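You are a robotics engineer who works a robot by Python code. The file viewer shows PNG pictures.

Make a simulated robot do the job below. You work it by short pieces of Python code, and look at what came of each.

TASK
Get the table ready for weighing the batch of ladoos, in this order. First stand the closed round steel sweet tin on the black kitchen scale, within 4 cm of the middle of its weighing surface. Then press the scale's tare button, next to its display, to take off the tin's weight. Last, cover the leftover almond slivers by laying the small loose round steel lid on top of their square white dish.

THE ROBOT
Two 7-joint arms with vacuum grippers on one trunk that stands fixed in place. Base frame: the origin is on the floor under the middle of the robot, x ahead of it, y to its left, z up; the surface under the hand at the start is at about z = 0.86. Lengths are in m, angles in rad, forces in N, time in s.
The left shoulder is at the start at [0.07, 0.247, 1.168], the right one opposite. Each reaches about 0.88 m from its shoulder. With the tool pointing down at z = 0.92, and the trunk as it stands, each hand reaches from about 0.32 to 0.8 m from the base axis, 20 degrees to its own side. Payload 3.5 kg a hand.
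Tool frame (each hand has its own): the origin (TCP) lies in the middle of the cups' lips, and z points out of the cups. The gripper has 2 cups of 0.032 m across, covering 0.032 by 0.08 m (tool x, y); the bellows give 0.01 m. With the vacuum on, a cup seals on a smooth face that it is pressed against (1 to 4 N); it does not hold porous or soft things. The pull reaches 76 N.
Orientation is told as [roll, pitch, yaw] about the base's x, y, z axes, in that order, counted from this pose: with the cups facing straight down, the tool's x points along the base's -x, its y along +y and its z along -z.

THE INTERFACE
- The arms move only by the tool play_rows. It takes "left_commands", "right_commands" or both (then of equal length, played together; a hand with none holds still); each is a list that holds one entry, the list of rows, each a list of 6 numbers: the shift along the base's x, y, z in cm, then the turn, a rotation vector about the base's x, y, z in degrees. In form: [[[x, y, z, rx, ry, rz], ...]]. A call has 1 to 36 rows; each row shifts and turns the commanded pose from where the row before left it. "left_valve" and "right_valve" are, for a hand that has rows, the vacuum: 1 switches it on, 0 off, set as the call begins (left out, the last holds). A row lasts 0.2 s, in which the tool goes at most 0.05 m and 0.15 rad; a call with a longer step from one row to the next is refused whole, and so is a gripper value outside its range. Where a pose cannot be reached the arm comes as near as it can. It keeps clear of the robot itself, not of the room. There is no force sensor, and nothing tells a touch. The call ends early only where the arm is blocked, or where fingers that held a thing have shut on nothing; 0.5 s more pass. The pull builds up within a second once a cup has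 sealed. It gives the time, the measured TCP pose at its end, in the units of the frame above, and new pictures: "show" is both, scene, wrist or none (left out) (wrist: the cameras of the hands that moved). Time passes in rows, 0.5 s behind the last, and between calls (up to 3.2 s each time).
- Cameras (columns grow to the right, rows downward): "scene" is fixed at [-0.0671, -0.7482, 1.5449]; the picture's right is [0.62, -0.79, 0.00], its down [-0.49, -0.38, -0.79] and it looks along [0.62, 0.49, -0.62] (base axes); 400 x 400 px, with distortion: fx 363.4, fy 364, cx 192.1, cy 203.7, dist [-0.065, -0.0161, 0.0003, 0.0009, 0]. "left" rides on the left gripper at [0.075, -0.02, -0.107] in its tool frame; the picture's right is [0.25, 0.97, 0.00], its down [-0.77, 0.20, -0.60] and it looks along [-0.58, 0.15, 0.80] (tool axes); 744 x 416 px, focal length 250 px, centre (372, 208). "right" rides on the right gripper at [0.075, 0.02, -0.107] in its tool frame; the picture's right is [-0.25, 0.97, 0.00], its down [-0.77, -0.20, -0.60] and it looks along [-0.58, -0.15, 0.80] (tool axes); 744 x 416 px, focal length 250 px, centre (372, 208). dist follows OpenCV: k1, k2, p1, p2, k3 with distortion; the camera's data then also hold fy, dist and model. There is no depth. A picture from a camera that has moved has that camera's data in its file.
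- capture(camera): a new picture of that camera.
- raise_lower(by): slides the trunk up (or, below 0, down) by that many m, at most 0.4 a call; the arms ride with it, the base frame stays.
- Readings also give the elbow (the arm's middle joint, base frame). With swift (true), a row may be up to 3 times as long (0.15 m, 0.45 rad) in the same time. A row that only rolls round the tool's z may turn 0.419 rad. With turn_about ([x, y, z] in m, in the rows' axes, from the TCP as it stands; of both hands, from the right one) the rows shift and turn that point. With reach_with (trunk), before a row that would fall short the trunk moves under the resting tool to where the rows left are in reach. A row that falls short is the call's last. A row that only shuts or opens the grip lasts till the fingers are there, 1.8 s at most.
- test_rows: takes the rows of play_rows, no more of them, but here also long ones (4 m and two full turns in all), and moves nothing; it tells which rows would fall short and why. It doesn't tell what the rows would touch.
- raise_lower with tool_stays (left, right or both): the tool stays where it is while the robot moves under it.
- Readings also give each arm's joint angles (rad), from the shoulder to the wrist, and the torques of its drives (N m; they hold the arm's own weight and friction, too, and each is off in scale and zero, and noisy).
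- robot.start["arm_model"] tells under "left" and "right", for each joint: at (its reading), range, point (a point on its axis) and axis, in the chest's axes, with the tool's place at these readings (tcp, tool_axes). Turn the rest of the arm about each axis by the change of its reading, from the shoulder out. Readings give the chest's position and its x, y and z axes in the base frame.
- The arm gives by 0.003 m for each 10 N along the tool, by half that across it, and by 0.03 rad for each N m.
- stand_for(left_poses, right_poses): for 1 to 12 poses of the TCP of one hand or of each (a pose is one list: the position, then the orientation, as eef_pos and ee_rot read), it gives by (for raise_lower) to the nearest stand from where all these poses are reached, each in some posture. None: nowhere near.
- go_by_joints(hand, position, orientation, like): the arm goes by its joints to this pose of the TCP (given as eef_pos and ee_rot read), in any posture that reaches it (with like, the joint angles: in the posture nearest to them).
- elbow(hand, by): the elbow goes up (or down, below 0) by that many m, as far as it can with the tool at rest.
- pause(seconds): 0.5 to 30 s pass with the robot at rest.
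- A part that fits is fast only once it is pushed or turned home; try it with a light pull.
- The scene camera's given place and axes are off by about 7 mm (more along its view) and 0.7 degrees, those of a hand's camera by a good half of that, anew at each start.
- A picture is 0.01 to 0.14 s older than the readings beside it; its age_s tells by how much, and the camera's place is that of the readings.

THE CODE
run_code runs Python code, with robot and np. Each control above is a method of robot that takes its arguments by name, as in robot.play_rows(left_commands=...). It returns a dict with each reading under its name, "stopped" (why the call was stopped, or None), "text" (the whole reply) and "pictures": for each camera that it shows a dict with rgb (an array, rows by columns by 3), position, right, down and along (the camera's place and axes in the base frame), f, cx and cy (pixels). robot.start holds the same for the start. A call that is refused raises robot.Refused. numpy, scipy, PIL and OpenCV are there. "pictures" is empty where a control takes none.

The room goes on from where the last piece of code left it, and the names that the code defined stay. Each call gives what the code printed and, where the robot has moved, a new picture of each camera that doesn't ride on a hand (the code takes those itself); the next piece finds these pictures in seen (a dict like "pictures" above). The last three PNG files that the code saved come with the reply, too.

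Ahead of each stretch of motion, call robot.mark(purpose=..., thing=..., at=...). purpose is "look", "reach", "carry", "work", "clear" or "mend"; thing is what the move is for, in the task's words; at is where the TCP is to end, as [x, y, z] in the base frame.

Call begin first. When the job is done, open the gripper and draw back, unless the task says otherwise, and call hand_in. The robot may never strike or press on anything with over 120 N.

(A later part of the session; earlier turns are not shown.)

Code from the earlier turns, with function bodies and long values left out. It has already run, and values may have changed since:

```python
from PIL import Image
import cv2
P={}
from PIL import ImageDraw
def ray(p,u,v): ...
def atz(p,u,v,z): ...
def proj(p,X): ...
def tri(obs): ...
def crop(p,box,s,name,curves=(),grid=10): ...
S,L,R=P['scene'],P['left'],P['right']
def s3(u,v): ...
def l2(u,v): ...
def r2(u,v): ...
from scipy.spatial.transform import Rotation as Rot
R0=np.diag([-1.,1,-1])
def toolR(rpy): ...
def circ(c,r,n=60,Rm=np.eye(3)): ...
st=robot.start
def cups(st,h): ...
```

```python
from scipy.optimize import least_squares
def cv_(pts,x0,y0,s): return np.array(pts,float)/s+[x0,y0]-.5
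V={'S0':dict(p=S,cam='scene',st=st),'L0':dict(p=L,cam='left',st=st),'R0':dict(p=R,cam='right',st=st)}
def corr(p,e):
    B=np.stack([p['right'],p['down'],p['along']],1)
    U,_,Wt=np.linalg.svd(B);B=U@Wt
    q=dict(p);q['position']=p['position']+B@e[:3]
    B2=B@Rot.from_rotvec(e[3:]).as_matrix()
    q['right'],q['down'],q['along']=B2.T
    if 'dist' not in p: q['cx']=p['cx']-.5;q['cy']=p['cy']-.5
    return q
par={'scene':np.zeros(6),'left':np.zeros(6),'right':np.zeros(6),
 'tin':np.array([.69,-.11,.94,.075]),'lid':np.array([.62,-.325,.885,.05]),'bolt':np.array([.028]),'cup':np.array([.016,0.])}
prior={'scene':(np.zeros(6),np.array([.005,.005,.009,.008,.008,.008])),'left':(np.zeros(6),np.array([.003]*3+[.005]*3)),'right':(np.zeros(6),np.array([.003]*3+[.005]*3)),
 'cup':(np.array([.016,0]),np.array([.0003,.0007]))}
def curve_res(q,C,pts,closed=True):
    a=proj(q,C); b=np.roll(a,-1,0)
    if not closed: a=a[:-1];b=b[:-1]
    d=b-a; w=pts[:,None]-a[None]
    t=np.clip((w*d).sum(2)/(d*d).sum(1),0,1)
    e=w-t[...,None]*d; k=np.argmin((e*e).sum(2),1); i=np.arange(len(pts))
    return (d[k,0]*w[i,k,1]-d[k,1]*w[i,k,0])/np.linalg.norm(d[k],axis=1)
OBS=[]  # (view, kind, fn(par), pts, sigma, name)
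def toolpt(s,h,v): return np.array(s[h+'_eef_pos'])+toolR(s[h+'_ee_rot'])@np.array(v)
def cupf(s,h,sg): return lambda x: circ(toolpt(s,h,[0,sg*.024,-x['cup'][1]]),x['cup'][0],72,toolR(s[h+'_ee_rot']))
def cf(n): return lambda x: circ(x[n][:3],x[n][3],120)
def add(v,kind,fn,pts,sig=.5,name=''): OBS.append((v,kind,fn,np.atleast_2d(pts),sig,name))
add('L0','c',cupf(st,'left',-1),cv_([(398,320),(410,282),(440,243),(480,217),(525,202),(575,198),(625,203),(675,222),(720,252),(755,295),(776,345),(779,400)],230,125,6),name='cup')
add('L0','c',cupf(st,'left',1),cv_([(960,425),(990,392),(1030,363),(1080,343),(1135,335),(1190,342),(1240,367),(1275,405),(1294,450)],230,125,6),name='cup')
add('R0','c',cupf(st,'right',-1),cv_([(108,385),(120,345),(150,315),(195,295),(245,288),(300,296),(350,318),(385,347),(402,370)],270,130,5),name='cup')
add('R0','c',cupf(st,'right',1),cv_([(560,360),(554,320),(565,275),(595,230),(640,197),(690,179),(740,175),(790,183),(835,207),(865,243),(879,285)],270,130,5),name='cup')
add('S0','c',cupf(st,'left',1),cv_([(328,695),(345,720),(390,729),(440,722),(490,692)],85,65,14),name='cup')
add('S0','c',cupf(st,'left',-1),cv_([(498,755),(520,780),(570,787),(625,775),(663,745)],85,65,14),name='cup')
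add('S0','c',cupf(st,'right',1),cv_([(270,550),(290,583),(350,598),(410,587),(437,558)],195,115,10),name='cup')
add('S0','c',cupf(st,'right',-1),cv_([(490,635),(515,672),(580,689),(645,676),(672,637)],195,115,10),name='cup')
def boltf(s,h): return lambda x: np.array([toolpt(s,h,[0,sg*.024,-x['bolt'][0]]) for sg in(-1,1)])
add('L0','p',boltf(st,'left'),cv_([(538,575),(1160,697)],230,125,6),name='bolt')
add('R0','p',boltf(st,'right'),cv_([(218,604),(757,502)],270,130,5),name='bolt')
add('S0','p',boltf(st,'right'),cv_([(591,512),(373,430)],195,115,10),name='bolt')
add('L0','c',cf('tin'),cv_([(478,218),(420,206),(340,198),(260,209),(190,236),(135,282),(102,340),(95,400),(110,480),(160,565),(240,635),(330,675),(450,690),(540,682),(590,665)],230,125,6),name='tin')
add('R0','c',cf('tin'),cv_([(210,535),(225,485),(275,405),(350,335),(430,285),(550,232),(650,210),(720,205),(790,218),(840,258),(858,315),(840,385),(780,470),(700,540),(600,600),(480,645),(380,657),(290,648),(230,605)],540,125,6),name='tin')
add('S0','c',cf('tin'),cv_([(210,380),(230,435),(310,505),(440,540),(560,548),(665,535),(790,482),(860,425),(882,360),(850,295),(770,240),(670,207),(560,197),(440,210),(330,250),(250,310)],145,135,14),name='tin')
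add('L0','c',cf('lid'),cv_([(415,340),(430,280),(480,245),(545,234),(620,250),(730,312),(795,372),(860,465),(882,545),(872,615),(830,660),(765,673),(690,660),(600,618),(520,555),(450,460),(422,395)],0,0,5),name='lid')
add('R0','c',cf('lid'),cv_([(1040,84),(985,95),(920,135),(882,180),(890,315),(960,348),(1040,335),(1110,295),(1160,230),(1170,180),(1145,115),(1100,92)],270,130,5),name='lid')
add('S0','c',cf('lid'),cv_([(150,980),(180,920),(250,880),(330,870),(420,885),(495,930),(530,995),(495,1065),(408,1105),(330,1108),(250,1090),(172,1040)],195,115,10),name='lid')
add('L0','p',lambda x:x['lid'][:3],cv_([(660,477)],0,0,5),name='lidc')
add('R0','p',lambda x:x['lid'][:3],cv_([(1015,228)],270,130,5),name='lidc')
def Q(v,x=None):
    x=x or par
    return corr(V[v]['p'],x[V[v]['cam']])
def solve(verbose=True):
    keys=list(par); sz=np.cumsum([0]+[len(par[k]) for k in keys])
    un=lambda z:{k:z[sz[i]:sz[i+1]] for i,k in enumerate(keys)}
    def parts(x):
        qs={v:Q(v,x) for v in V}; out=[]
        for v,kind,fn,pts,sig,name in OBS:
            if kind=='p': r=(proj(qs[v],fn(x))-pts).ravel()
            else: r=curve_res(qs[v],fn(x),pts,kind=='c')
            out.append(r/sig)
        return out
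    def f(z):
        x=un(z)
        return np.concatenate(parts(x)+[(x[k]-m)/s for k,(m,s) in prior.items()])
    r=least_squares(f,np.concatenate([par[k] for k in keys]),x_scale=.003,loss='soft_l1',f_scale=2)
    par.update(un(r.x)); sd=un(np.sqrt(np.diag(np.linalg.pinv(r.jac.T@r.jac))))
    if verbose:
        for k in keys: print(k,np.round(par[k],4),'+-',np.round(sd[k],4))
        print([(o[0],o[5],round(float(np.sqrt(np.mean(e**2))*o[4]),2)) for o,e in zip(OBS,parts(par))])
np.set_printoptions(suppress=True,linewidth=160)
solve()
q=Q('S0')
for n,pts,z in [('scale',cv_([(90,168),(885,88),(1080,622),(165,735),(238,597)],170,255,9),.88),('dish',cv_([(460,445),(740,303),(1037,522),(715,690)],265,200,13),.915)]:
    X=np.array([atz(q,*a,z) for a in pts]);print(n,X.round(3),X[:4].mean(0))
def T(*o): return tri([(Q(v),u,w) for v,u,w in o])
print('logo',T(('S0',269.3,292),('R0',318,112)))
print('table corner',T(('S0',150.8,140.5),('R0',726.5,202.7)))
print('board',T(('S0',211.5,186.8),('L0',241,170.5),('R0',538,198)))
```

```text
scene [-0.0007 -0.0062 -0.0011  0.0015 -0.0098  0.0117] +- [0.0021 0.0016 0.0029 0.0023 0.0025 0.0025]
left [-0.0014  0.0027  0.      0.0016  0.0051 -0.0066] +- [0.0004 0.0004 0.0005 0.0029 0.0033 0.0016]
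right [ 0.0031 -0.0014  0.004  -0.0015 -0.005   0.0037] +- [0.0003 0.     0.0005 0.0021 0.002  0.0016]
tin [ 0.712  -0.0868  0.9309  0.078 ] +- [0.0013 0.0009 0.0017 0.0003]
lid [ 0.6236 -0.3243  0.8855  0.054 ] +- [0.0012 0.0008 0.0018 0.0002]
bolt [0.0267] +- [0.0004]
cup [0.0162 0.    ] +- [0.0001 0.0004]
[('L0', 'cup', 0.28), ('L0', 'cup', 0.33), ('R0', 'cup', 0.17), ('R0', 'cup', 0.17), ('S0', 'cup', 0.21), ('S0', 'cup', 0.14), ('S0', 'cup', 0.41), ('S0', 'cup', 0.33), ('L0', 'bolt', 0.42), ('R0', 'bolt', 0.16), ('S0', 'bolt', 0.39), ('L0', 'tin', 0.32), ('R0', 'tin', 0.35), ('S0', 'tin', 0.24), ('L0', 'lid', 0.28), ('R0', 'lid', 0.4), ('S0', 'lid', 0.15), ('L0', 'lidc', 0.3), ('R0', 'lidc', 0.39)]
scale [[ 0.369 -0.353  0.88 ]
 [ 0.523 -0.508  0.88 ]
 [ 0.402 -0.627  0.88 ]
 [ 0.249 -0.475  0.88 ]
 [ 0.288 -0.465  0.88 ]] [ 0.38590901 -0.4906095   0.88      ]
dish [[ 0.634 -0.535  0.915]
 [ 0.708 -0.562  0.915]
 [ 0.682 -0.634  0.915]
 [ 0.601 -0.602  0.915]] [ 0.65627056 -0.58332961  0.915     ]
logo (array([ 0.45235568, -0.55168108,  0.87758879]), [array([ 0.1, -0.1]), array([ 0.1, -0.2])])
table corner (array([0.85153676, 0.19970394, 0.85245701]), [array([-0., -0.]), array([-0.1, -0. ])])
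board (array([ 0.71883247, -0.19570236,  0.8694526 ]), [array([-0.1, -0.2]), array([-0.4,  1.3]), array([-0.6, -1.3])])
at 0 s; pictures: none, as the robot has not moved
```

```python
from scipy.ndimage import map_coordinates, gaussian_filter
def rrect(a,n=8,m=12):
    x,y,z,yaw,hl,hw,r=a; pts=[]
    cs=[(1,1),(-1,1),(-1,-1),(1,-1)]
    for i,(sx,sy) in enumerate(cs):
        t=np.linspace(i*np.pi/2,(i+1)*np.pi/2,n)
        arc=np.stack([sx*(hl-r)+r*np.cos(t),sy*(hw-r)+r*np.sin(t)],1); pts+=list(arc)
        nx,ny=cs[(i+1)%4]; nxt=np.array([nx*(hl-r)+r*np.cos(t[-1]),ny*(hw-r)+r*np.sin(t[-1])])
        pts+=list(np.linspace(arc[-1],nxt,m)[1:-1])
    pts=np.array(pts);c,s=np.cos(yaw),np.sin(yaw)
    return np.stack([x+c*pts[:,0]-s*pts[:,1],y+s*pts[:,0]+c*pts[:,1],0*pts[:,0]+z],1)
par['scale']=np.array([.386,-.4906,.879,-.785,.109,.085,.015])
par['board']=np.array([.59,-.45,.87,-1.72,.24,.12,.02])
sf=lambda x:rrect(x['scale']); bf=lambda x:rrect(x['board'])
add('S0','c',sf,cv_([(160,166),(300,153),(500,134),(700,110),(865,107),(900,145),(940,255),(1000,420),(1050,545),(1050,600),(1000,628),(900,636),(600,675),(300,712),(185,705),(150,640),(130,480),(105,260),(112,185)],170,255,9),.7,'scale')
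add('R0','c',sf,cv_([(577,5),(555,85),(535,150),(531,175),(545,199),(620,241),(690,279),(735,268),(790,180),(850,80),(872,35)],0,0,2),.7,'scale')
par['logo']=np.array([.452,-.552])
lf=lambda x:np.r_[x['logo'],x['scale'][2]]
add('S0','p',lf,np.array([269.3,292]),.5,'logo');add('R0','p',lf,np.array([318,112]),.5,'logo')
add('L0','c',bf,cv_([(10,753),(200,771),(700,818),(1000,846),(1160,860),(1200,850),(1195,780),(1130,480),(1060,180),(1022,10)],0,0,5),.7,'board')
add('R0','c',bf,cv_([(60,222),(300,118),(560,8),(35,265),(100,355),(900,473),(1100,412),(1290,357)],270,130,5),.7,'board')
add('R0','c',bf,cv_([(1030,151),(1071,180),(1076,280),(1079,380),(1050,405)],0,0,2),1,'board')
add('S0','c',bf,cv_([(10,885),(140,742),(185,722),(400,780),(650,855),(850,915)],195,115,10),.7,'board')
add('S0','c',bf,np.r_[cv_([(10,37),(600,218),(900,312),(1160,392),(1165,560),(1085,900)],265,200,13),cv_([(550,0),(750,72),(950,143),(1160,228)],170,255,9)],.7,'board')
par['edge']=np.array([.85,.2,.857,.72])
ef=lambda x: x['edge'][:3]-np.linspace(0,1.05,40)[:,None]*[np.cos(x['edge'][3]),np.sin(x['edge'][3]),0]
ef2=lambda x: ef(x)[:30]
add('S0','l',ef,np.r_[cv_([(103,240),(120,440),(135,640),(150,950)],145,135,14),cv_([(478,830),(492,960),(505,1180)],0,0,3)],.7,'edge')
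add('R0','l',ef2,np.r_[cv_([(612,3),(800,178),(1000,350)],540,125,6),cv_([(1023,3),(1120,90)],0,0,2)],.7,'edge')
add('L0','l',ef2,np.r_[cv_([(660,10),(780,195),(928,425)],230,125,6),cv_([(1283,4),(1398,178)],0,0,5)],.7,'edge')
add('S0','p',lambda x:x['edge'][:3],np.array([150.8,140.5]),.8,'corner');add('R0','p',lambda x:x['edge'][:3],np.array([726.5,202.7]),.8,'corner')
solve()
tb=lambda: circ([*par['tin'][:2],par['edge'][2]],par['tin'][3]-.002,60)
crop(Q('S0'),(140,130,370,345),5,'a.png',[sf(par),bf(par),tb(),cf('tin')(par)])
crop(Q('R0'),(250,0,744,250),3,'b.png',[sf(par),bf(par),tb(),cf('tin')(par)])
poses=[[.712,-.087,.925,0,0,0],[.712,-.087,1.02,0,0,0],[.395,-.5,.95,0,0,0],[.288,-.465,.88,0,0,0],[.624,-.324,.88,0,0,0],[.656,-.583,.92,0,0,0],[.656,-.583,1.0,0,0,0]]
for p_ in poses: print(p_,robot.stand_for(right_poses=[p_])['text'])
print(robot.stand_for(right_poses=poses))
```

```text
scene [-0.0005 -0.0065 -0.0015  0.0011 -0.0103  0.013 ] +- [0.0018 0.0016 0.0025 0.0021 0.0022 0.002 ]
left [-0.0013  0.0027  0.      0.0015  0.0045 -0.0064] +- [0.0004 0.0005 0.0006 0.0029 0.0029 0.0016]
right [ 0.003  -0.0015  0.004  -0.0017 -0.0046  0.0035] +- [0.0002 0.0005 0.0006 0.0024 0.0018 0.0013]
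tin [ 0.7118 -0.0869  0.9311  0.078 ] +- [0.0013 0.0009 0.0015 0.0003]
lid [ 0.6234 -0.3243  0.8857  0.054 ] +- [0.0012 0.0007 0.0016 0.0002]
bolt [0.0267] +- [0.0007]
cup [0.0162 0.    ] +- [0.0001 0.0007]
scale [ 0.3893 -0.4878  0.8745 -0.7898  0.1092  0.0846  0.0194] +- [0.0009 0.0007 0.0018 0.0056 0.0007 0.0005 0.0021]
board [ 0.632  -0.4378  0.8709 -1.4168  0.2294  0.1239  0.0173] +- [0.0013 0.001  0.0017 0.003  0.0008 0.0006 0.0025]
logo [ 0.4534 -0.552 ] +- [0.0011 0.0011]
edge [0.8446 0.1907 0.8587 0.7843] +- [0.0034 0.0029 0.0021 0.0021]
[('L0', 'cup', 0.29), ('L0', 'cup', 0.34), ('R0', 'cup', 0.16), ('R0', 'cup', 0.17), ('S0', 'cup', 0.19), ('S0', 'cup', 0.2), ('S0', 'cup', 0.4), ('S0', 'cup', 0.35), ('L0', 'bolt', 0.42), ('R0', 'bolt', 0.17), ('S0', 'bolt', 0.4), ('L0', 'tin', 0.33), ('R0', 'tin', 0.36), ('S0', 'tin', 0.24), ('L0', 'lid', 0.29), ('R0', 'lid', 0.39), ('S0', 'lid', 0.15), ('L0', 'lidc', 0.32), ('R0', 'lidc', 0.42), ('S0', 'scale', 0.27), ('R0', 'scale', 0.48), ('S0', 'logo', 0.46), ('R0', 'logo', 0.31), ('L0', 'board', 0.21), ('R0', 'board', 0.28), ('R0', 'board', 0.32), ('S0', 'board', 0.46), ('S0', 'board', 0.44), ('S0', 'edge', 0.54), ('R0', 'edge', 1.04), ('L0', 'edge', 0.33), ('S0', 'corner', 0.27), ('R0', 'corner', 0.13)]
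[0.712, -0.087, 0.925, 0, 0, 0] by: None
[0.712, -0.087, 1.02, 0, 0, 0] by: None
[0.395, -0.5, 0.95, 0, 0, 0] by: 0.0
[0.288, -0.465, 0.88, 0, 0, 0] by: 0.0
[0.624, -0.324, 0.88, 0, 0, 0] by: -0.1
[0.656, -0.583, 0.92, 0, 0, 0] by: None
[0.656, -0.583, 1.0, 0, 0, 0] by: None
{'stopped': None, 'text': 'by: None', 'by': None, 'pictures': {}}
at 0 s; pictures: scene, a.png, b.png
```

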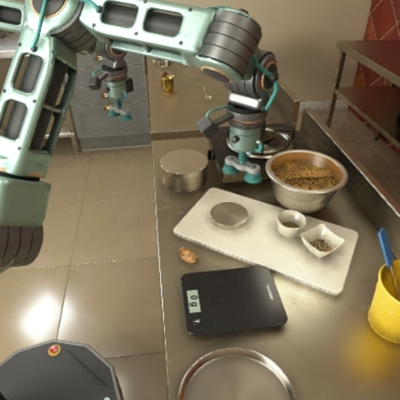

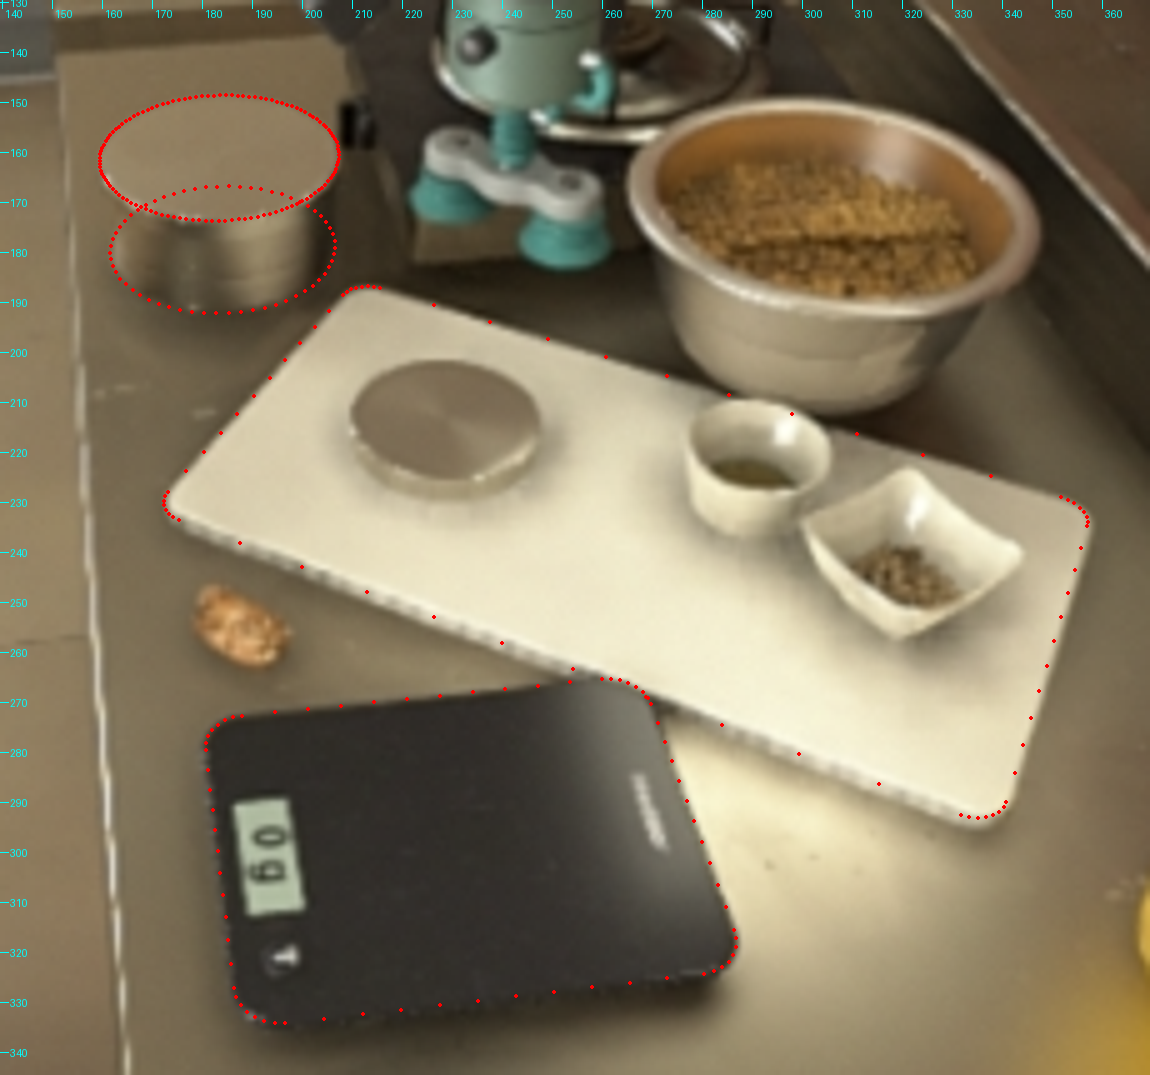

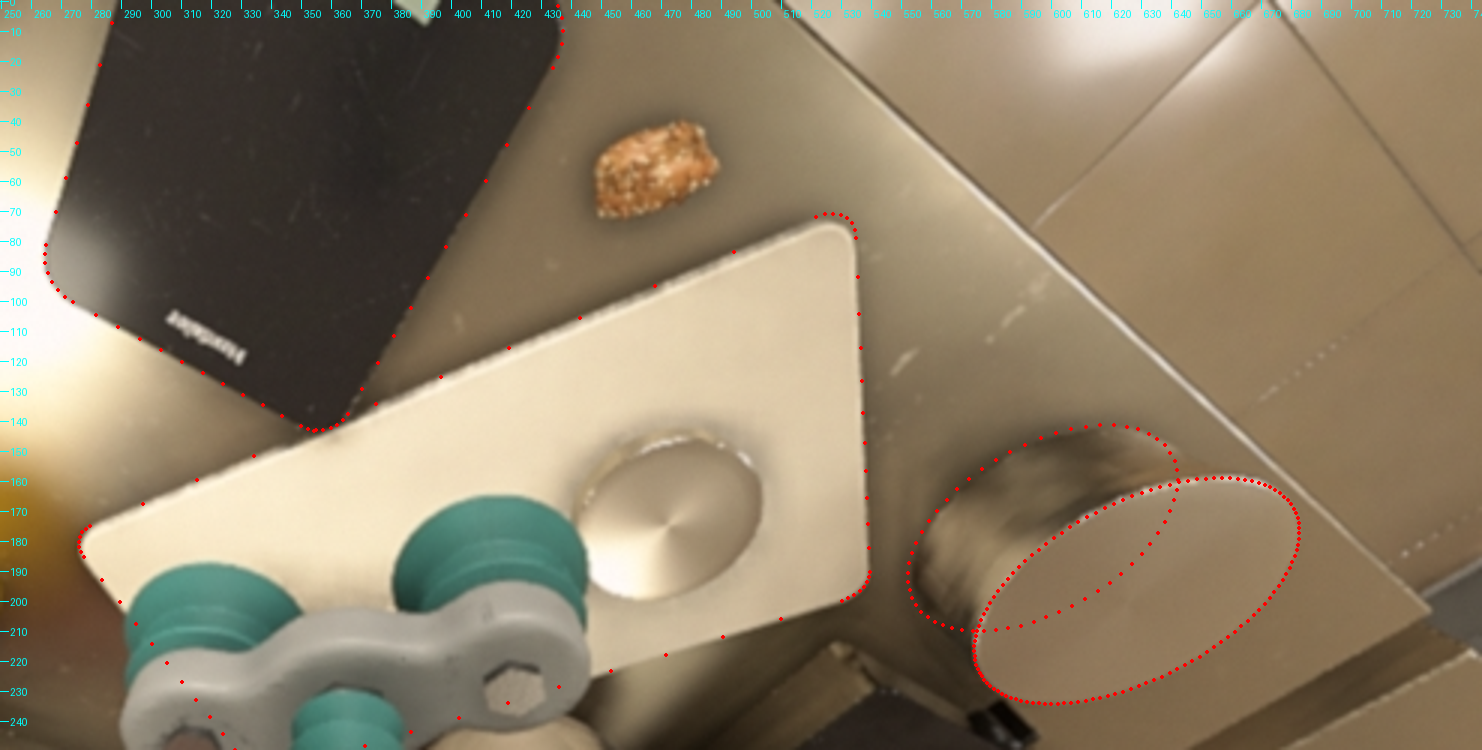

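```python
AM=robot.start['arm_model']
def fk(h,q,allp=False):
    m=AM[h]; Rm=np.eye(3); t=np.zeros(3); pts=[]
    for i in range(7):
        a=np.array(m['axis'][i]);a/=np.linalg.norm(a);p=np.array(m['point'][i])
        pts.append(Rm@p+t)
        Ri=Rot.from_rotvec(a*(q[i]-m['at'][i])).as_matrix()
        t=Rm@(p-Ri@p)+t; Rm=Rm@Ri
    out=(Rm@m['tcp']+t, Rm@np.array(m['tool_axes']).T)
    return out+(np.array(pts),) if allp else out
CH=np.array(st['chest position'])
def ik(h,pos,Rm,q0=None,ch=CH,w=.001):
    m=AM[h]; rg=np.array(m['range']); q0=np.array(m['at'] if q0 is None else q0)
    def f(q):
        p,r=fk(h,q); return np.r_[p+ch-pos,.3*Rot.from_matrix(r@Rm.T).as_rotvec(),w*(q-q0)]
    r=least_squares(f,np.clip(q0,rg[:,0]+.011,rg[:,1]-.011),bounds=(rg[:,0]+.01,rg[:,1]-.01))
    return r.x,np.linalg.norm(r.fun[:3]),np.linalg.norm(r.fun[3:6])/.3
pts=np.array(AM['right']['point']);print(np.linalg.norm(pts[3]-pts[1]),np.linalg.norm(pts[5]-pts[3]))
cur=np.array(st['right_eef_pos'])
for p_ in poses:
    print(p_, [np.round(a,3) for a in ik('right',np.array(p_[:3]),R0)])
    d=(np.array(p_[:3])-cur)*100
    print('   ',robot.test_rows(right_commands=[[[*d,0,0,0]]])['text'])
for p_ in poses:
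    print('L',p_, [np.round(a,3) for a in ik('left',np.array(p_[:3]),R0)])
```

```text
0.35864782168584264 0.2953994922135107
[0.712, -0.087, 0.925, 0, 0, 0] [array([ 1.824, -0.252, -0.17 ,  0.674, -0.516, -1.095,  0.669]), np.float64(0.0), np.float64(0.0)]
    every row is in reach
[0.712, -0.087, 1.02, 0, 0, 0] [array([ 1.979, -0.222, -0.07 ,  0.691, -0.492, -1.245,  0.647]), np.float64(0.0), np.float64(0.0)]
    every row is in reach
[0.395, -0.5, 0.95, 0, 0, 0] [array([ 2.102, -0.027, -1.146,  2.003, -0.986, -0.322, -0.386]), np.float64(0.0), np.float64(0.0)]
    every row is in reach
[0.288, -0.465, 0.88, 0, 0, 0] [array([ 1.98 ,  0.037, -1.108,  2.34 , -0.952,  0.008, -0.706]), np.float64(0.0), np.float64(0.0)]
    every row is in reach
[0.624, -0.324, 0.88, 0, 0, 0] [array([ 1.913, -0.182, -0.721,  1.304, -0.876, -0.517,  0.409]), np.float64(0.0), np.float64(0.0)]
    every row is in reach
[0.656, -0.583, 0.92, 0, 0, 0] [array([ 1.751,  0.525, -0.246,  0.494, -0.437, -1.202, -0.146]), np.float64(0.0), np.float64(0.0)]
    every row is in reach
[0.656, -0.583, 1.0, 0, 0, 0] [array([ 1.904,  0.516, -0.286,  0.526, -0.446, -1.31 , -0.141]), np.float64(0.0), np.float64(0.0)]
    every row is in reach
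L [0.712, -0.087, 0.925, 0, 0, 0] [array([ 1.536, -0.391, -0.068,  0.083, -0.515, -1.371,  0.905]), np.float64(0.035), np.float64(0.073)]
L [0.712, -0.087, 1.02, 0, 0, 0] [array([ 1.736, -0.391,  0.059,  0.192, -0.481, -1.465,  0.876]), np.float64(0.032), np.float64(0.07)]
L [0.395, -0.5, 0.95, 0, 0, 0] [array([ 1.68 , -0.391,  1.524,  1.286,  1.015, -0.07 ,  0.157]), np.float64(0.196), np.float64(0.499)]
L [0.288, -0.465, 0.88, 0, 0, 0] [array([ 1.356, -0.391,  1.58 ,  1.409,  1.142,  0.223,  0.128]), np.float64(0.175), np.float64(0.476)]
L [0.624, -0.324, 0.88, 0, 0, 0] [array([ 1.574, -0.391,  1.409,  0.784,  1.119, -0.082, -0.355]), np.float64(0.124), np.float64(0.339)]
L [0.656, -0.583, 0.92, 0, 0, 0] [array([ 1.516, -0.391,  1.546,  0.884,  0.866,  0.077, -0.335]), np.float64(0.294), np.float64(0.669)]
L [0.656, -0.583, 1.0, 0, 0, 0] [array([ 1.724, -0.391,  1.451,  0.919,  0.836, -0.134, -0.138]), np.float64(0.293), np.float64(0.674)]
at 0 s; pictures: scene
```

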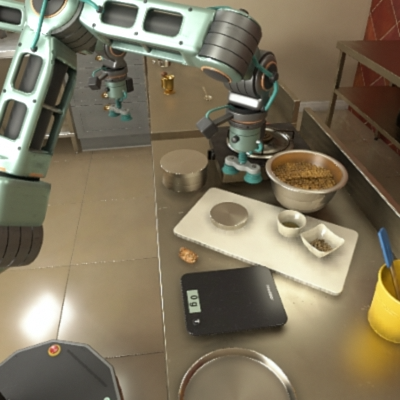

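```python
for p_ in [[.534,-.016,1.134],[.712,-.06,.93],[.712,-.04,.93],[.70,-.02,.93],[.69,0.0,.93],[.68,0.03,.93],[.712,-.06,1.02],[.712,-.04,1.02],[.70,-.02,1.02],[.69,0,1.02]]:
    d=(np.array(p_[:3])-cur)*100
    print(p_,'   ',robot.test_rows(right_commands=[[[*d,0,0,0]]])['text'])
q=np.array(AM['right']['at'])
for t in np.linspace(0,1,11):
    p_=cur+t*(np.array([.712,-.087,.98])-cur)
    q,_,_=ik('right',p_,R0,q)
    a=fk('right',q,True)[2]+CH
    seg=np.linspace(a[3],a[5],30); lg=np.linspace([.534,-.016,1.134],[.534,-.016,1.33],20)
    print(q.round(2),a[3].round(3),np.linalg.norm(seg[:,None]-lg[None],axis=2).min().round(3))
```

```text
[0.534, -0.016, 1.134]     right hand would fall short: row 1 (row 1: the arm would meet the other arm; short by 0.08 m and 0.0 rad; no clear posture reaches the last pose from here; it does with the tool turned by [0.524, 0.0, 0.0] rad about the base axes; with reach_with the robot looks for a place from which the rows are in reach)
[0.712, -0.06, 0.93]     every row is in reach
[0.712, -0.04, 0.93]     every row is in reach
[0.7, -0.02, 0.93]     every row is in reach
[0.69, 0.0, 0.93]     right hand would fall short: row 1 (row 1: the arm would meet the other arm; short by 0.036 m and 0.0 rad; the last pose is in reach with the trunk moved by 0.1 m; with reach_with the robot looks for a place from which the rows are in reach)
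[0.68, 0.03, 0.93]     right hand would fall short: row 1 (row 1: the arm would meet the robot's body; short by 0.105 m and 0.0 rad; the last pose is in reach with the trunk moved by 0.1 m; with reach_with the robot looks for a place from which the rows are in reach)
[0.712, -0.06, 1.02]     every row is in reach
[0.712, -0.04, 1.02]     every row is in reach
[0.7, -0.02, 1.02]     every row is in reach
[0.69, 0, 1.02]     right hand would fall short: row 1 (row 1: the arm would meet the other arm; short by 0.034 m and 0.0 rad; the last pose is in reach with the trunk moved by -0.05 m; with reach_with the robot looks for a place from which the rows are in reach)
[ 2.51 -0.15 -1.21  1.75 -1.19 -0.88 -0.03] [ 0.288 -0.221  1.451] 0.342
[ 2.48 -0.21 -1.12  1.76 -1.18 -0.83  0.06] [ 0.297 -0.198  1.44 ] 0.318
[ 2.45 -0.26 -1.04  1.74 -1.17 -0.79  0.16] [ 0.305 -0.179  1.429] 0.292
[ 2.42 -0.3  -0.95  1.7  -1.16 -0.75  0.27] [ 0.313 -0.164  1.417] 0.264
[ 2.38 -0.33 -0.86  1.63 -1.14 -0.73  0.39] [ 0.322 -0.152  1.404] 0.237
[ 2.34 -0.35 -0.78  1.54 -1.11 -0.72  0.5 ] [ 0.332 -0.145  1.39 ] 0.209
[ 2.28 -0.35 -0.69  1.43 -1.08 -0.74  0.61] [ 0.343 -0.141  1.373] 0.184
[ 2.22 -0.34 -0.6   1.28 -1.05 -0.77  0.72] [ 0.357 -0.143  1.354] 0.16
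[ 2.14 -0.32 -0.51  1.11 -1.   -0.85  0.82] [ 0.374 -0.15   1.329] 0.141
[ 2.03 -0.27 -0.38  0.88 -0.91 -0.98  0.89] [ 0.393 -0.161  1.295] 0.127
[ 1.87 -0.23 -0.19  0.59 -0.73 -1.19  0.85] [ 0.412 -0.171  1.242] 0.116
at 0 s; pictures: scene
```

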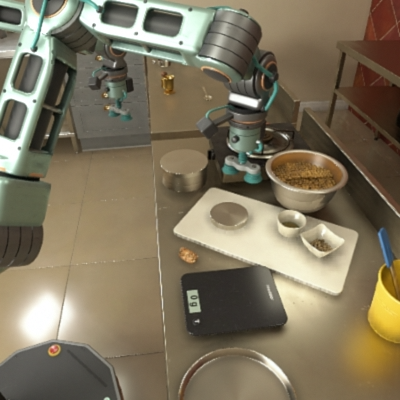

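```python
from scipy.special import comb
cmd={'p':np.array(st['right_eef_pos']),'R':Rot.identity()}
def bez(ps,n=400):
    ps=np.array(ps,float);k=len(ps)-1;t=np.linspace(0,1,n)[:,None]
    return sum(comb(k,i)*t**i*(1-t)**(k-i)*ps[i] for i in range(k+1))
def plan(ctrl,Rg=None,step=.042,n=None,rwin=(0,1)):
    c=bez([cmd['p']]+list(ctrl)); s=np.r_[0,np.cumsum(np.linalg.norm(np.diff(c,axis=0),axis=1))]
    Rg=cmd['R'] if Rg is None else Rg
    rv=(Rg*cmd['R'].inv()).as_rotvec()
    if n is None: n=int(max(2,np.ceil(1.35*s[-1]/step),np.ceil(1.35*np.linalg.norm(rv)/(rwin[1]-rwin[0])/.135)))
    tt=(np.arange(n)+.5)/n; w=np.minimum(1,np.minimum(tt,1-tt)/.25); u=np.r_[0,np.cumsum(w)/w.sum()]
    p=np.stack([np.interp(u*s[-1],s,c[:,i]) for i in range(3)],1)
    ur=np.clip((u-rwin[0])/(rwin[1]-rwin[0]),0,1)
    return np.c_[np.diff(p,axis=0)*100,np.degrees(np.diff(ur)[:,None]*rv)]
LOG=[]
def play(rows,valve=None,show='both'):
    t=robot.test_rows(right_commands=[rows.tolist()])['text']
    assert t.startswith('every row'),t
    kw={} if valve is None else {'right_valve':valve}
    r=robot.play_rows(right_commands=[rows.tolist()],show=show,**kw)
    cmd['p']=cmd['p']+rows[:,:3].sum(0)/100
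    for a in rows: cmd['R']=Rot.from_rotvec(np.radians(a[3:]))*cmd['R']
    LOG.append(r)
    print(len(rows),'rows; stopped',r['stopped'],'cmd',cmd['p'].round(4),cmd['R'].as_euler('xyz').round(3))
    for k in ['time','right_eef_pos','right_ee_rot','right_joint angles','right_joint torques','chest position']: print(' ',k,r[k])
    return r
def reg(r,i):
    for c,k in(('scene','S'),('right','R'),('left','L')):
        p=r['pictures'].get(c) or robot.capture(camera=c)['pictures'][c]
        V[f'{k}{i}']=dict(p=p,cam=c,st=r)
Y=lambda d:Rot.from_euler('z',d,degrees=True)
tin=par['tin'].copy()
robot.mark(purpose='reach',thing='closed round steel sweet tin',at=[float(tin[0]),float(tin[1]),.927])
r=play(plan([[.68,-.135,1.08],[tin[0],tin[1],.972]],Y(45)))
reg(r,1);print(r['text'])
crop(Q('R1'),(0,0,744,416),2,'a.png',[cf('tin')(par),cf('lid')(par)],grid=50)
crop(Q('L1'),(150,100,450,330),4,'b.png',[cf('tin')(par)]+cups(r,'right'))
```

```text
17 rows; stopped None cmd [ 0.7118 -0.0869  0.972 ] [0.    0.    0.785]
  time 3.9
  right_eef_pos [0.7122, -0.0866, 0.9724]
  right_ee_rot [0.002, 0.001, 0.78]
  right_joint angles [1.843, -0.225, -0.213, 0.56, -0.777, -1.185, 0.117]
  right_joint torques [25.31, 1.83, -0.68, -6.68, -0.14, 0.05, 0.01]
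  chest position [-0.0007, 0.0002, 1.168]
time: 3.9
left_eef_pos: [0.5347, -0.0161, 1.1335]
left_ee_rot: [0.001, 0.003, 0.0]
left_joint angles: [2.538, -0.18, 0.682, 1.431, 0.531, -1.068, 0.19]
left_joint torques: [11.83, 7.92, 1.11, -8.03, 0.09, -0.06, 0.17]
left_elbow: [0.2866, 0.1658, 1.4381]
right_eef_pos: [0.7122, -0.0866, 0.9724]
right_ee_rot: [0.002, 0.001, 0.78]
right_joint angles: [1.843, -0.225, -0.213, 0.56, -0.777, -1.185, 0.117]
right_joint torques: [25.31, 1.83, -0.68, -6.68, -0.14, 0.05, 0.01]
right_elbow: [0.4169, -0.1719, 1.2339]
right joints allow a turn about the tool's z of: [4.014, -3.316]
trunk travel left (down, up): [-0.664, 0.176]
chest position: [-0.0007, 0.0002, 1.168]
chest axes: [[1.0, 0.0, -0.0003], [0.0, 1.0, 0.0002], [0.0003, -0.0002, 1.0]]
at 4 s; pictures: scene, a.png, b.png
```

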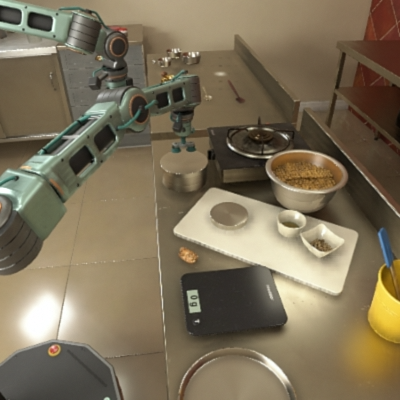

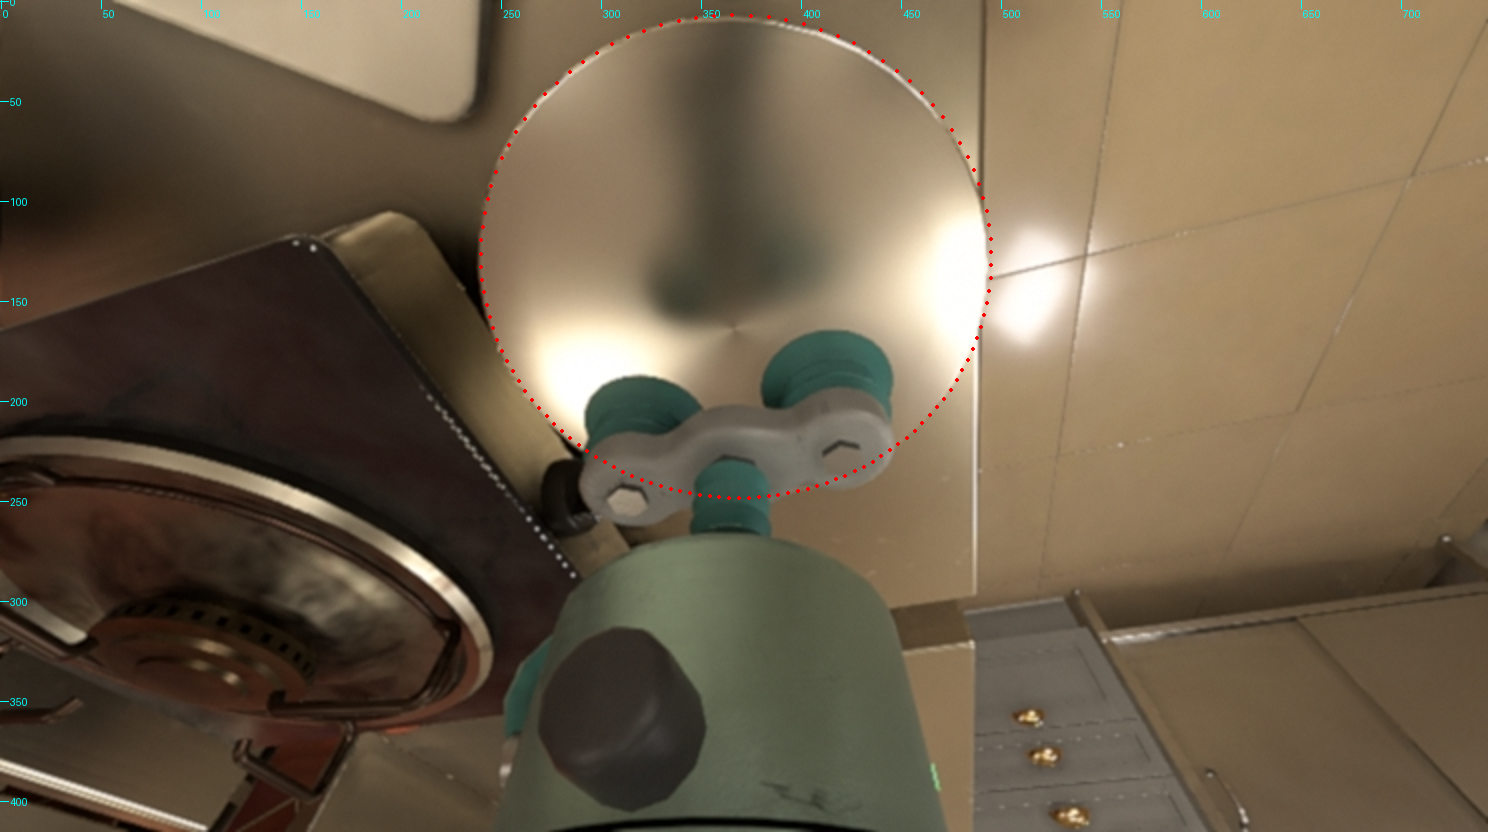

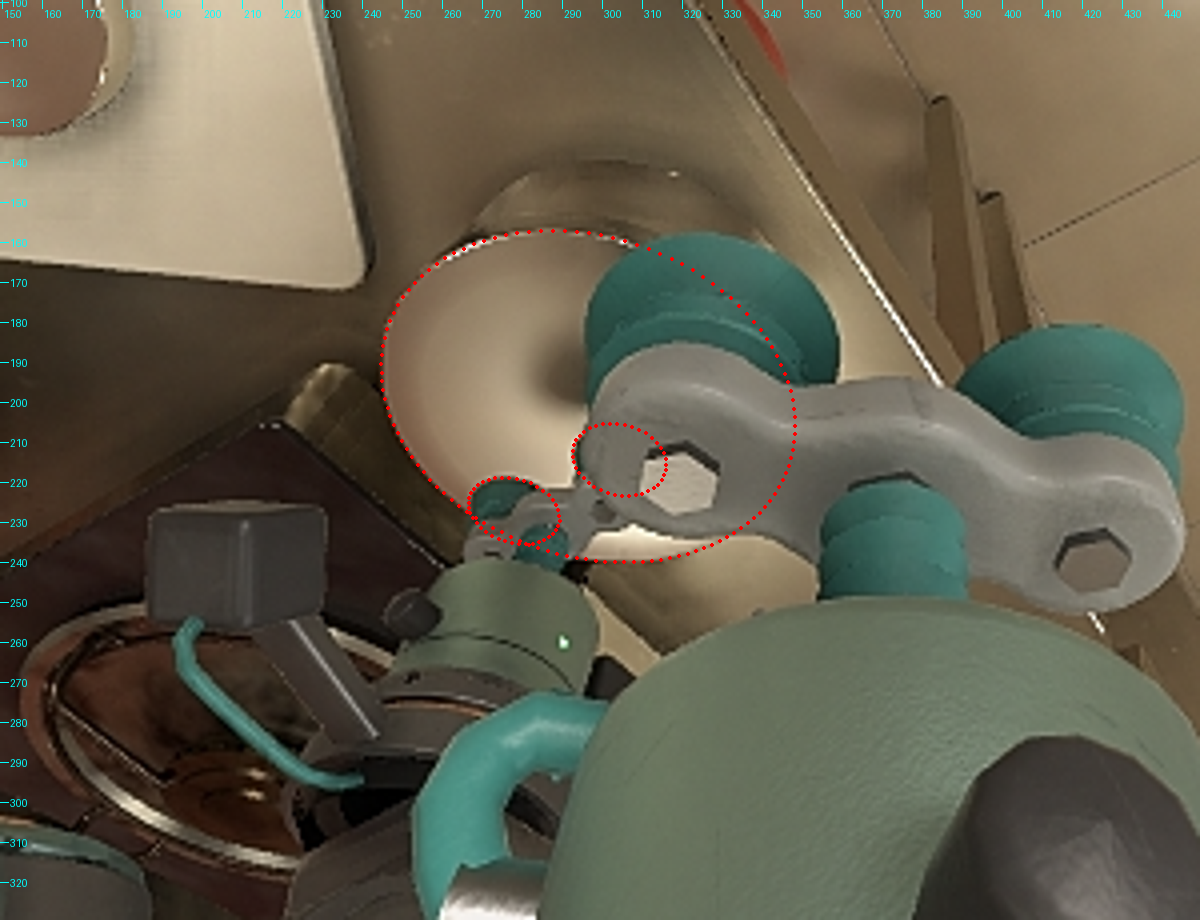

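```python
add('R1','c',cf('tin'),cv_([(735,17),(640,33),(560,81),(505,153),(481,245),(493,330),(535,403),(578,447),(830,33),(905,77),(962,147),(990,245),(975,340),(935,408),(900,442)],0,0,2),1,'tin')
add('R1','p',lambda x:x['tin'][:3],cv_([(736,329)],0,0,2),.7,'tinc')
add('R1','c',bf,cv_([(130,6),(270,62),(410,118),(462,115),(477,70),(479,10)],0,0,2),1,'board')
solve(False);print(par['tin'],par['lid'],par['scale'],par['board'],par['edge'])
tin=par['tin'].copy()
r=play(plan([[tin[0],tin[1],tin[2]-.0055]],n=4),valve=1)
reg(r,2);print(r['text'])
crop(Q('R2'),(0,0,744,416),2,'a.png',[cf('tin')(par)],grid=50)
crop(Q('L2'),(150,100,450,330),4,'b.png',[cf('tin')(par)]+cups(r,'right'))
crop(Q('S2'),(145,115,225,205),10,'c.png')
```

```text
[ 0.7120867  -0.08691329  0.93125337  0.0779722 ] [ 0.6239091  -0.32433016  0.88560992  0.05403596] [ 0.38953017 -0.48780421  0.87413657 -0.79000846  0.10932196  0.08468874  0.01937926] [ 0.63295733 -0.43800602  0.87042234 -1.41863555  0.22958277  0.12429391  0.0179587 ] [0.84549329 0.19105345 0.85866802 0.78402894]
4 rows; stopped None cmd [ 0.7121 -0.0869  0.9258] [0.    0.    0.785]
  time 5.2
  right_eef_pos [0.711, -0.0876, 0.933]
  right_ee_rot [0.001, -0.001, 0.781]
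  right_joint angles [1.777, -0.239, -0.257, 0.552, -0.747, -1.119, 0.094]
  right_joint torques [-31.53, -1.37, -1.06, 19.31, 0.06, -0.03, 0.06]
  chest position [-0.003, 0.0002, 1.1683]
time: 5.2
left_eef_pos: [0.5324, -0.0161, 1.1355]
left_ee_rot: [0.0, 0.001, 0.0]
left_joint angles: [2.536, -0.18, 0.684, 1.431, 0.531, -1.068, 0.19]
left_joint torques: [11.94, 8.51, 0.85, -7.7, 0.02, -0.1, 0.16]
left_elbow: [0.2866, 0.1658, 1.4381]
right_eef_pos: [0.711, -0.0876, 0.933]
right_ee_rot: [0.001, -0.001, 0.781]
right_joint angles: [1.777, -0.239, -0.257, 0.552, -0.747, -1.119, 0.094]
right_joint torques: [-31.53, -1.37, -1.06, 19.31, 0.06, -0.03, 0.06]
right_elbow: [0.418, -0.1704, 1.21]
right joints allow a turn about the tool's z of: [4.014, -3.316]
trunk travel left (down, up): [-0.664, 0.176]
chest position: [-0.003, 0.0002, 1.1683]
chest axes: [[1.0, 0.0001, 0.0017], [-0.0001, 1.0, -0.0002], [-0.0017, 0.0002, 1.0]]
at 5 s; pictures: scene, a.png, b.png, c.png
```

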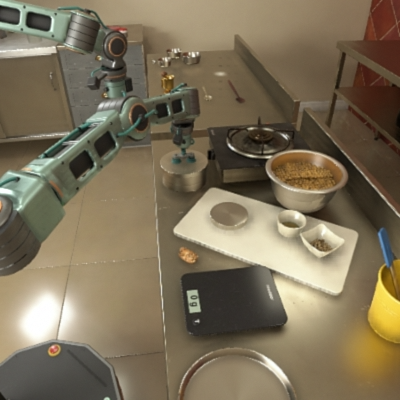

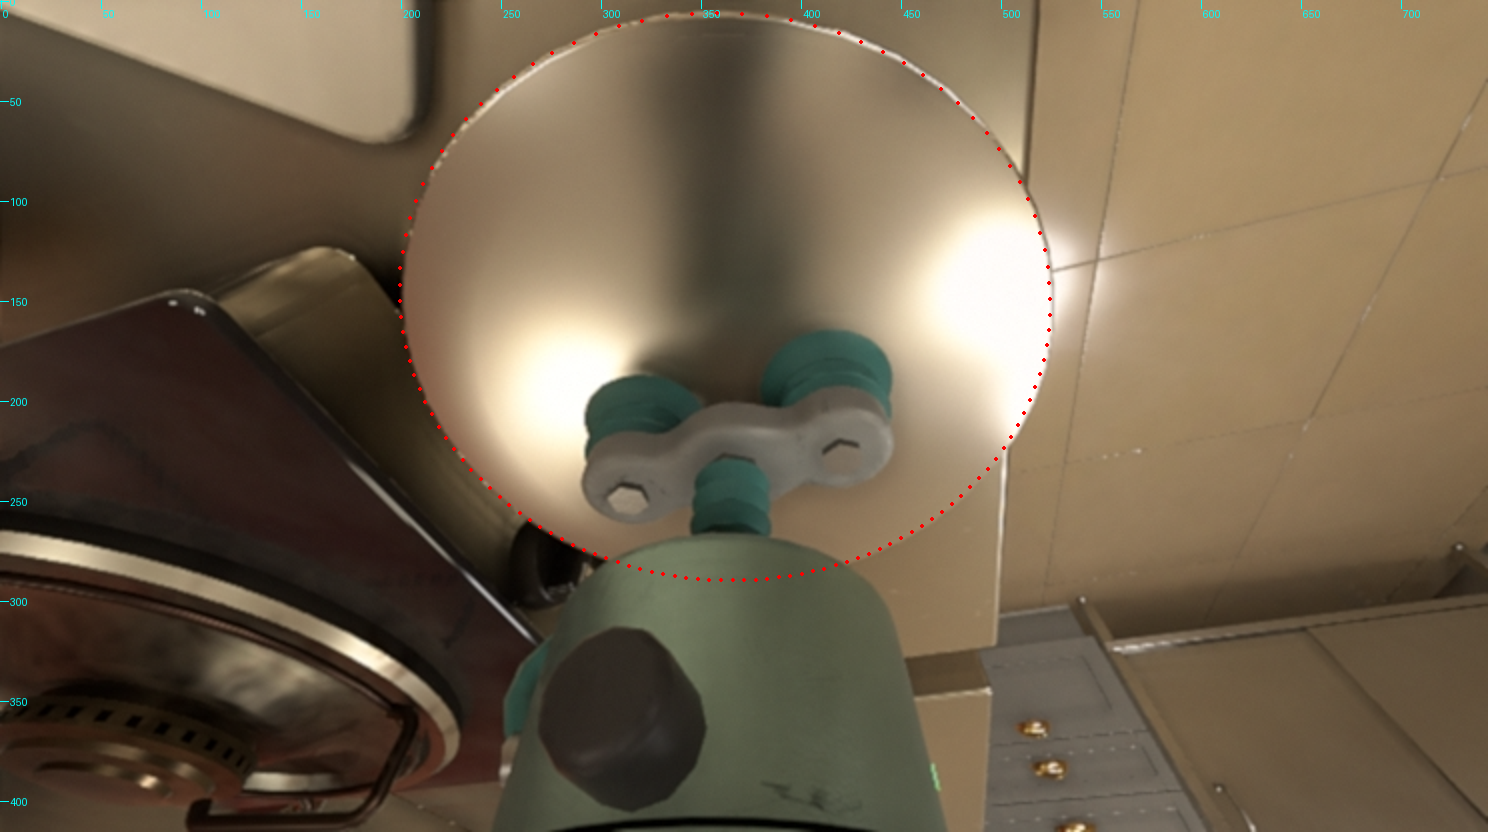

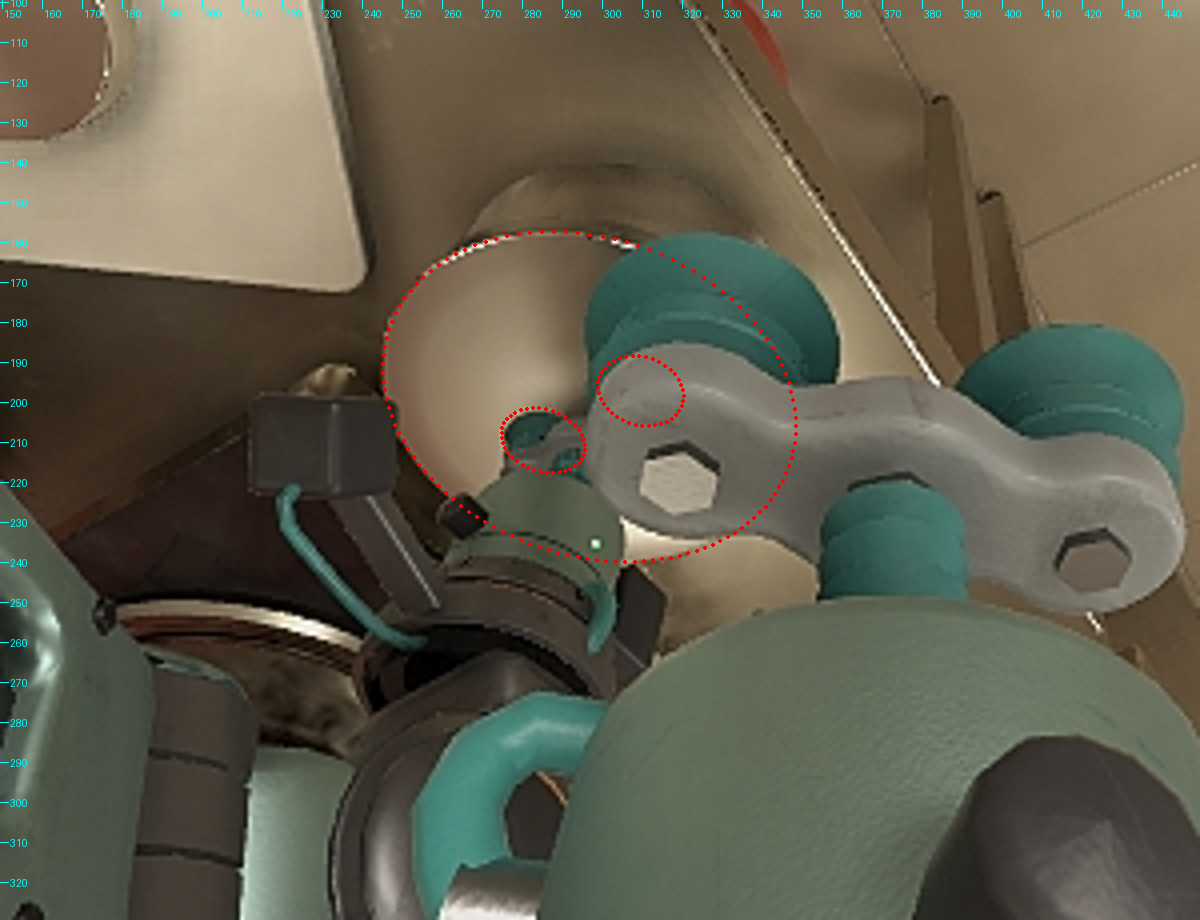

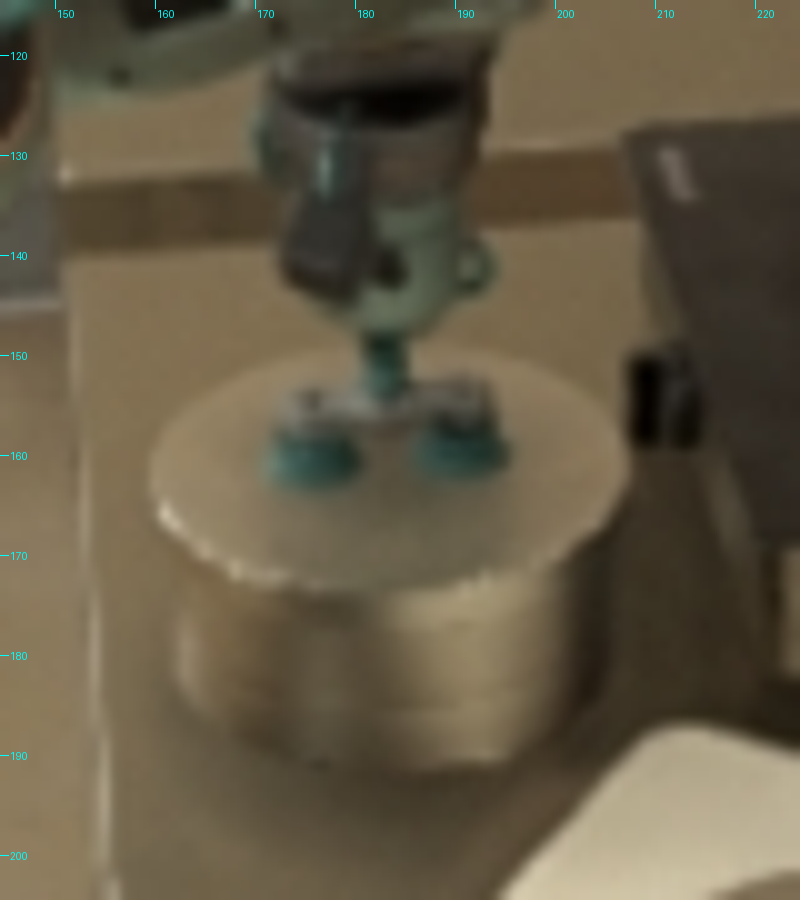

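```python
sc=par['scale']; ax=np.array([np.cos(sc[3]),np.sin(sc[3])]); ay=np.array([-ax[1],ax[0]])
tgt=sc[:2]+.017*ax
robot.mark(purpose='carry',thing='closed round steel sweet tin',at=[float(tgt[0]),float(tgt[1]),.949])
rows=np.array([[0,0,.62,0,0,0],[0,0,.1,0,0,0],[0,0,.6,0,0,0],[-.1,-.1,1.6,0,0,0],[-.3,-.4,2.0,0,0,0],[-.4,-.6,1.2,0,0,0]])
r=play(rows)
reg(r,3)
crop(Q('R3'),(0,0,744,416),2,'a.png',grid=50)
crop(Q('L3'),(150,100,450,330),4,'b.png')
crop(Q('S3'),(145,115,225,205),10,'c.png')
```

```text
6 rows; stopped None cmd [ 0.7041 -0.0979  0.987 ] [0.    0.    0.785]
  time 6.8
  right_eef_pos [0.7052, -0.0954, 0.9868]
  right_ee_rot [0.003, 0.0, 0.78]
  right_joint angles [1.904, -0.234, -0.264, 0.644, -0.857, -1.133, 0.159]
  right_joint torques [-21.42, -1.18, 0.14, 14.26, 0.04, -0.07, -0.04]
  chest position [-0.0001, -0.0004, 1.1683]
at 7 s; pictures: scene, a.png, b.png, c.png
```

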